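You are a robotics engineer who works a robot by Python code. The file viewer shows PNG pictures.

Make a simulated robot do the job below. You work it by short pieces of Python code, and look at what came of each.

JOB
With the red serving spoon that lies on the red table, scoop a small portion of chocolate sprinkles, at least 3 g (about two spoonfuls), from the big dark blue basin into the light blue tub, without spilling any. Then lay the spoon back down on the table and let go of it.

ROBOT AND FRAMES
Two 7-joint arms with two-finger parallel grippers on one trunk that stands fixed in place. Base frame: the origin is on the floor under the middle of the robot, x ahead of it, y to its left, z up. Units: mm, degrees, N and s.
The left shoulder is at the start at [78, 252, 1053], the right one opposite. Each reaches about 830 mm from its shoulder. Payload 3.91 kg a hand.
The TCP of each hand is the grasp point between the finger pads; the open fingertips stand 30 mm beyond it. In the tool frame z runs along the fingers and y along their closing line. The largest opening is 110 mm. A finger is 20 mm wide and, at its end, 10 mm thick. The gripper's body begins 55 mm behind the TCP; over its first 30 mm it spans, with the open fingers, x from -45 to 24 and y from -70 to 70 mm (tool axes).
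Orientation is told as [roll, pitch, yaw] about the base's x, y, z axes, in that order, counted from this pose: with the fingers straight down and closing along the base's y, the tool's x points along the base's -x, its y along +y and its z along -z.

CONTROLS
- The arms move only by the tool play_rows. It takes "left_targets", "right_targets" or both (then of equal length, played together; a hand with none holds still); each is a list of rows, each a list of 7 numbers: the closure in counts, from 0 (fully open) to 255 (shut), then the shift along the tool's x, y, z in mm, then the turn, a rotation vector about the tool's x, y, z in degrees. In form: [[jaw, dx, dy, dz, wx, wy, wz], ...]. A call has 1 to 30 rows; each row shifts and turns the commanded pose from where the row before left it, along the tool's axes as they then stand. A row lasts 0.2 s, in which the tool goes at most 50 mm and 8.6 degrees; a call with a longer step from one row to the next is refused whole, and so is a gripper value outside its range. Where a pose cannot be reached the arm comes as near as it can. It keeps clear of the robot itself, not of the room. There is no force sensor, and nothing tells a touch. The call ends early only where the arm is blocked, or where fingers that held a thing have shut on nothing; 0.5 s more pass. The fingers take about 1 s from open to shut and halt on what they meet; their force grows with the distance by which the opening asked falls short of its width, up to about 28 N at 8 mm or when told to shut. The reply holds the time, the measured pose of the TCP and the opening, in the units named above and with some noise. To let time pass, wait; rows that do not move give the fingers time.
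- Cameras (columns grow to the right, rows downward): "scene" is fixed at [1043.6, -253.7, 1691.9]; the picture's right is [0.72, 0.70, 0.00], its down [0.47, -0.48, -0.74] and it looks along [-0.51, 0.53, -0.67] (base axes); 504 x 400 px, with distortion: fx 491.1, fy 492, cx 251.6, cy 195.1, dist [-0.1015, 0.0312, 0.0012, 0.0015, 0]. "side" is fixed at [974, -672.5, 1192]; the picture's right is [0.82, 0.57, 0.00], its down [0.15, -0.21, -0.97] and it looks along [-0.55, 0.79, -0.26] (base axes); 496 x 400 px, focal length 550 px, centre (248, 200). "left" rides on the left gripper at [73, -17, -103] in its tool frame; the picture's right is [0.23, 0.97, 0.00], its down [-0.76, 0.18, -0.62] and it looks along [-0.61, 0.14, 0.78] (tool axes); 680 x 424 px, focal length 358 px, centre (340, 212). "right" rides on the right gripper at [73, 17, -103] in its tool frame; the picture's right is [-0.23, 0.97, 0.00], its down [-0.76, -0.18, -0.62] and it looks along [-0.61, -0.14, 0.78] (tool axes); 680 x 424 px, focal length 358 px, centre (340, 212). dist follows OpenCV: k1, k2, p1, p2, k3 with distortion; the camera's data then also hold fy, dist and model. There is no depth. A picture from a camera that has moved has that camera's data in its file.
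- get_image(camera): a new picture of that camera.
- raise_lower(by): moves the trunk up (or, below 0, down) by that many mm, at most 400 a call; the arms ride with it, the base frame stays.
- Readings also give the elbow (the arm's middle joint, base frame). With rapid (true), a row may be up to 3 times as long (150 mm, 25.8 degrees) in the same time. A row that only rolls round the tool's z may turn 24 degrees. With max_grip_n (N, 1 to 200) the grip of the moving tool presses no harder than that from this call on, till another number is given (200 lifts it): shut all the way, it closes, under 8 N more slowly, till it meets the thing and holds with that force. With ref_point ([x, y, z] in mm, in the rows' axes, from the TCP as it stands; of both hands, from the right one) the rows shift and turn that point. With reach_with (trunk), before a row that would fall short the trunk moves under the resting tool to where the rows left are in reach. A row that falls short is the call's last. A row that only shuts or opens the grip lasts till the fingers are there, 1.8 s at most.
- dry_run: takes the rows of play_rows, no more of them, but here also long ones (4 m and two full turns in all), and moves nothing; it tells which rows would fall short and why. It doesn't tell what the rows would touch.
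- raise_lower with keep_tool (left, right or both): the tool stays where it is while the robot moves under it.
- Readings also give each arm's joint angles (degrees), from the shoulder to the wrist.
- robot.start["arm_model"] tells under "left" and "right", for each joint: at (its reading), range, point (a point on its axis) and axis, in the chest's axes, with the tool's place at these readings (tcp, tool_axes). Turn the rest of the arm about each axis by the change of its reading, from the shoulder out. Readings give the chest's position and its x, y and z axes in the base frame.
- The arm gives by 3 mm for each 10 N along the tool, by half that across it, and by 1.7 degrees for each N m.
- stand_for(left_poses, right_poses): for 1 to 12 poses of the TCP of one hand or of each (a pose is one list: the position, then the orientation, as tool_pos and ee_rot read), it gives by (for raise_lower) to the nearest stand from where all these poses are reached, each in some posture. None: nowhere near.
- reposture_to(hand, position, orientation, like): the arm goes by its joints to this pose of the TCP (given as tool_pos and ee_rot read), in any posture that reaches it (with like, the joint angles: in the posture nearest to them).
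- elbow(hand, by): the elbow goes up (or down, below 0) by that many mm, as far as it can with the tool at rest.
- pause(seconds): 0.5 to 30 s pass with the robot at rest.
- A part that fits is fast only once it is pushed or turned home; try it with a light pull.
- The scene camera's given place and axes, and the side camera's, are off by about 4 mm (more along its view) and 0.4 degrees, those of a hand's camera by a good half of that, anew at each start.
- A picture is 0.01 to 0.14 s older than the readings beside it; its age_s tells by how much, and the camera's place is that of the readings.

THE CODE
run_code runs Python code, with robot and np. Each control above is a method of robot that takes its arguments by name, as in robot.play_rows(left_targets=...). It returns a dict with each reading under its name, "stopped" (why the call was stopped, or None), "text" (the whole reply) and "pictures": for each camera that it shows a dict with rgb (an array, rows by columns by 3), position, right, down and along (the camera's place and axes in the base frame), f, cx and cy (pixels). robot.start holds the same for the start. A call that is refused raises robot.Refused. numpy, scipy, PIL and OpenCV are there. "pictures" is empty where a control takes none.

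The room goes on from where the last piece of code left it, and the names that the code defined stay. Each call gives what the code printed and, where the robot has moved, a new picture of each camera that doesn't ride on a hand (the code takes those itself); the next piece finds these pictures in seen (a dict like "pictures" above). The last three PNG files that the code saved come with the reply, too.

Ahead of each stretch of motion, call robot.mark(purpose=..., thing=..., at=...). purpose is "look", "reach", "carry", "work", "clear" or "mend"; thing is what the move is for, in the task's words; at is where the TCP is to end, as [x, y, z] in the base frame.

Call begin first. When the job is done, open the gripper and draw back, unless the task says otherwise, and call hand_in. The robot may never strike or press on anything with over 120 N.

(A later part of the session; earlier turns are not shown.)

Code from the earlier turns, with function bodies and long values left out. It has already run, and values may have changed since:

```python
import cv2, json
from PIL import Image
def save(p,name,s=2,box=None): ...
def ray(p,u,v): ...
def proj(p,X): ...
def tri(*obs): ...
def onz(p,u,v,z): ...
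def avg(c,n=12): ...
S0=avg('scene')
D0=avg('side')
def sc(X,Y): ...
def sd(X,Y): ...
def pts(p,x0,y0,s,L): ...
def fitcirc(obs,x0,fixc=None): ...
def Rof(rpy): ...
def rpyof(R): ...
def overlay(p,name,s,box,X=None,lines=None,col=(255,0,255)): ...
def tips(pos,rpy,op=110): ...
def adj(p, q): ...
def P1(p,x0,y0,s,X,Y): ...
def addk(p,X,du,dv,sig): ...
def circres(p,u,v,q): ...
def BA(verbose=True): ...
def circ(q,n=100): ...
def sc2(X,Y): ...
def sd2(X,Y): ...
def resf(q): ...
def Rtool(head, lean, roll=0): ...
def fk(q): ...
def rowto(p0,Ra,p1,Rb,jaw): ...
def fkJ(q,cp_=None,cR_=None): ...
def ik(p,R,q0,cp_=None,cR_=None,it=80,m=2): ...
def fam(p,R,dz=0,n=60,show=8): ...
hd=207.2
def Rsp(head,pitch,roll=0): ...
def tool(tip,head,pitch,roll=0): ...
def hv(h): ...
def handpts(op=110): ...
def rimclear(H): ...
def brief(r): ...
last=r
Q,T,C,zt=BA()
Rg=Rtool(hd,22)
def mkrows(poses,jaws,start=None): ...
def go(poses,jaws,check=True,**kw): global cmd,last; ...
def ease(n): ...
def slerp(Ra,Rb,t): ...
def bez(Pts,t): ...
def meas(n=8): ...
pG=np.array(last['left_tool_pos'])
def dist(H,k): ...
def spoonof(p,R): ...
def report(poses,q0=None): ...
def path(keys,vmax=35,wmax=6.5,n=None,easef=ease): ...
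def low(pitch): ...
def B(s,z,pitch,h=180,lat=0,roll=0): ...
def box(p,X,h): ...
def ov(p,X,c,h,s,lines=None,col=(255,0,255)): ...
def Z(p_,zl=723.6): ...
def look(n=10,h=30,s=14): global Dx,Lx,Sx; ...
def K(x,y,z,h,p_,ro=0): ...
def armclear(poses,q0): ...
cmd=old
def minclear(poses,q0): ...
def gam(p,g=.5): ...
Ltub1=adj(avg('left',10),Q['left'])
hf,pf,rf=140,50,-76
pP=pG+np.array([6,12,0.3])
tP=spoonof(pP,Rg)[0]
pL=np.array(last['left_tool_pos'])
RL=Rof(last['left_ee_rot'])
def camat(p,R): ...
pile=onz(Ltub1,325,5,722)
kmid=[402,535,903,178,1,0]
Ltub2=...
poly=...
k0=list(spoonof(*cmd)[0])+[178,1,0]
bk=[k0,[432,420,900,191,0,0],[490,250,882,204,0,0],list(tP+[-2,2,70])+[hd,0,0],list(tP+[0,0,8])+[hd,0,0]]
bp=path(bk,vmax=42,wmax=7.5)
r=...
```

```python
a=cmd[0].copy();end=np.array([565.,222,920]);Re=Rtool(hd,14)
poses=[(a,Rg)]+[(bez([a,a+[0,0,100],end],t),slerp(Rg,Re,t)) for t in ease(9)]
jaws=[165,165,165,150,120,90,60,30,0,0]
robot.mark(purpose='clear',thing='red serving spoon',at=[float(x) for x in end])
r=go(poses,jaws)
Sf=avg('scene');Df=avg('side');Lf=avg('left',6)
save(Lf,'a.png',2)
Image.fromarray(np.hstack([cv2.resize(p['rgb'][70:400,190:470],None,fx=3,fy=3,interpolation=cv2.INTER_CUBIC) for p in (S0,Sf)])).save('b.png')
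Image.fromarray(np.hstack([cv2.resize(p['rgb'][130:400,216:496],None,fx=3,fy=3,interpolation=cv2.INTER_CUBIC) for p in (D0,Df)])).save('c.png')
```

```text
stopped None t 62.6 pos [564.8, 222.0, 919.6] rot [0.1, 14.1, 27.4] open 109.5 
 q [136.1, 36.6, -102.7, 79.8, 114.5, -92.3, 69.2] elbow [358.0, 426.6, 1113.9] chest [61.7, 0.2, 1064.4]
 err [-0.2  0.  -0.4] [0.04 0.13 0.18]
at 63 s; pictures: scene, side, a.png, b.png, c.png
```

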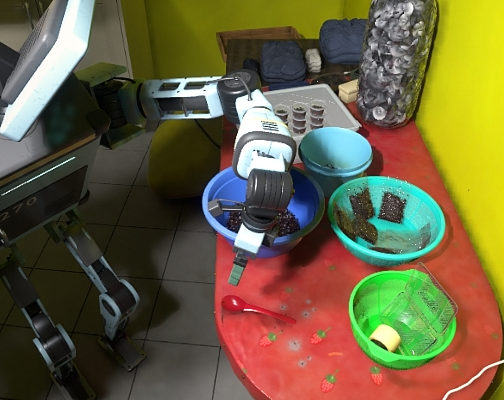

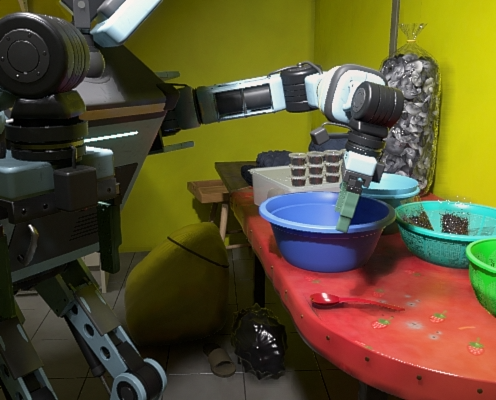

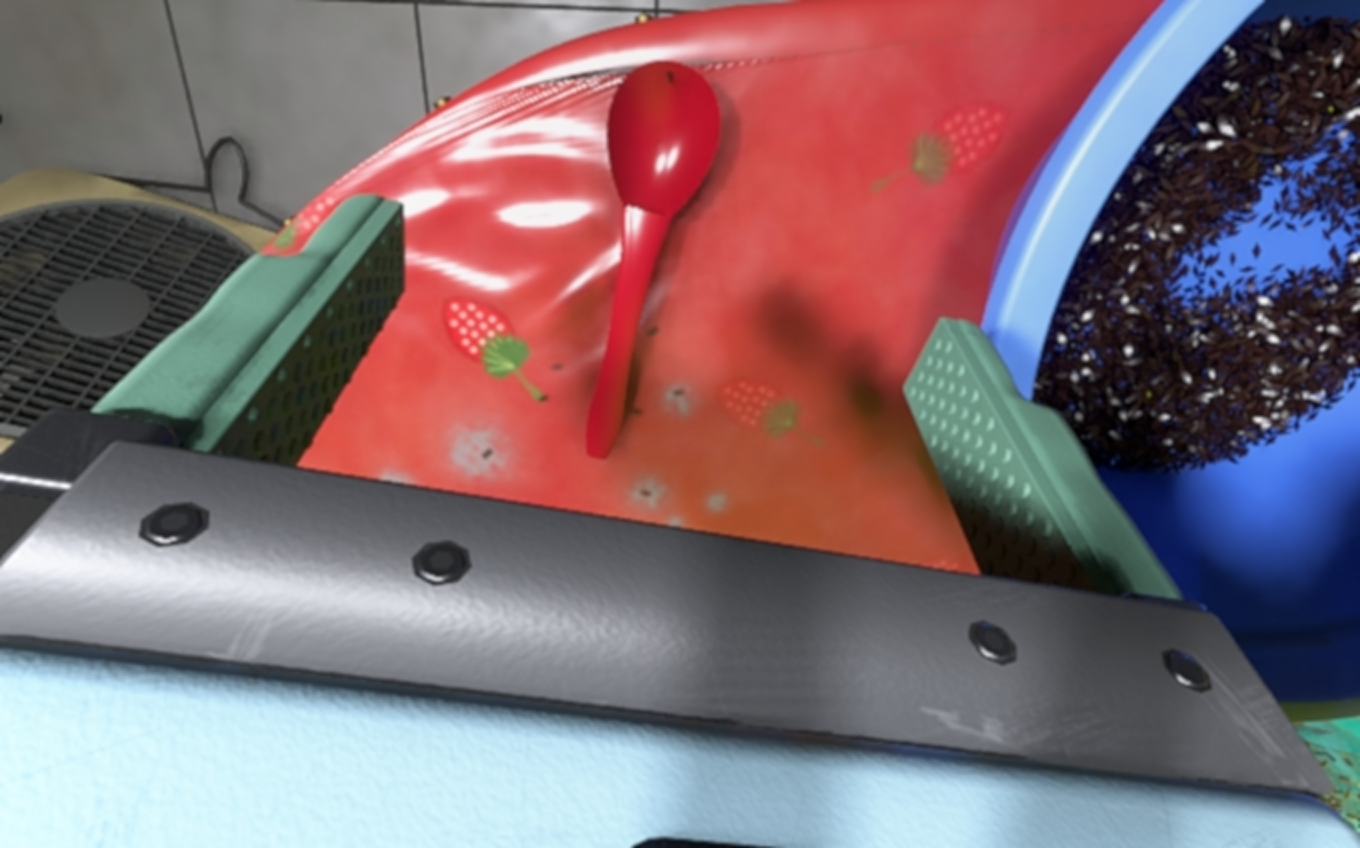

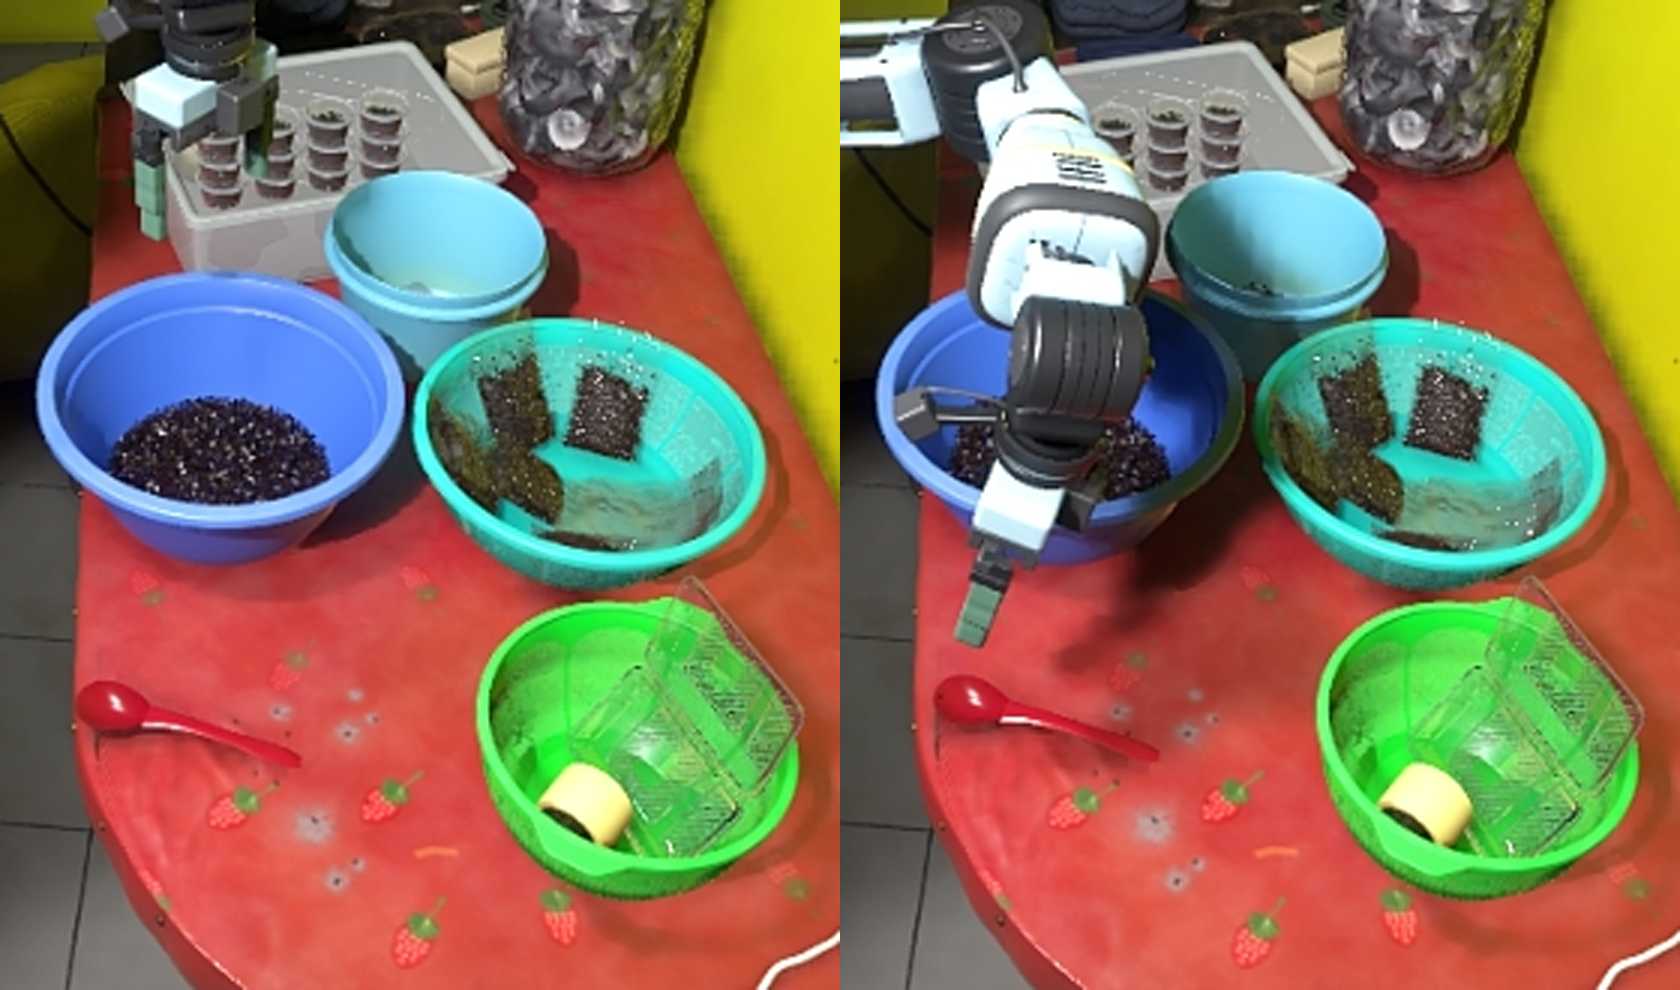

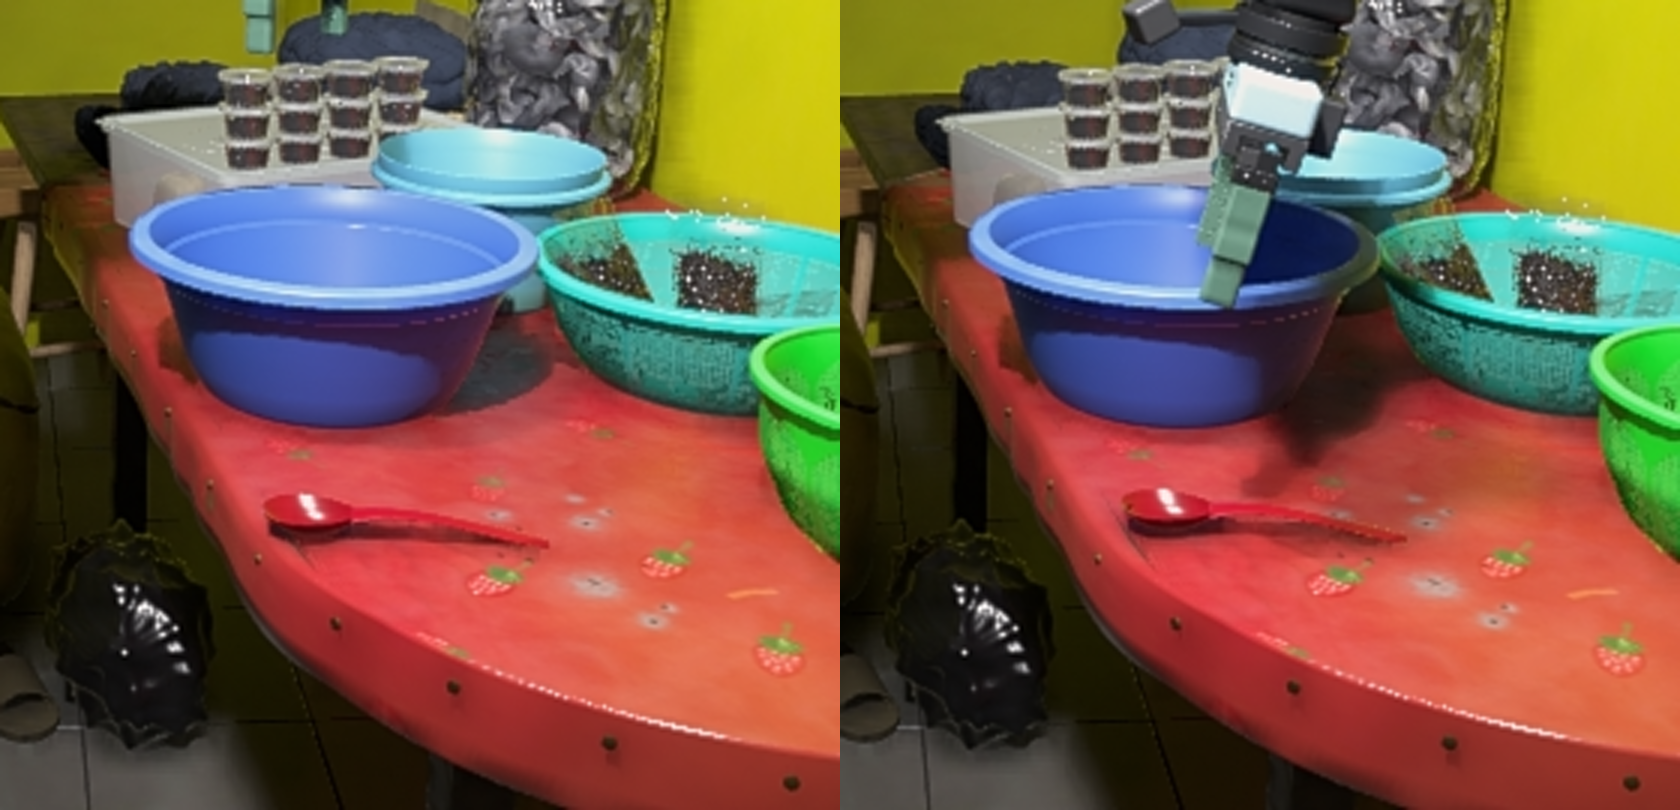

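Request:
hand_in()

```text
Handed in.
```

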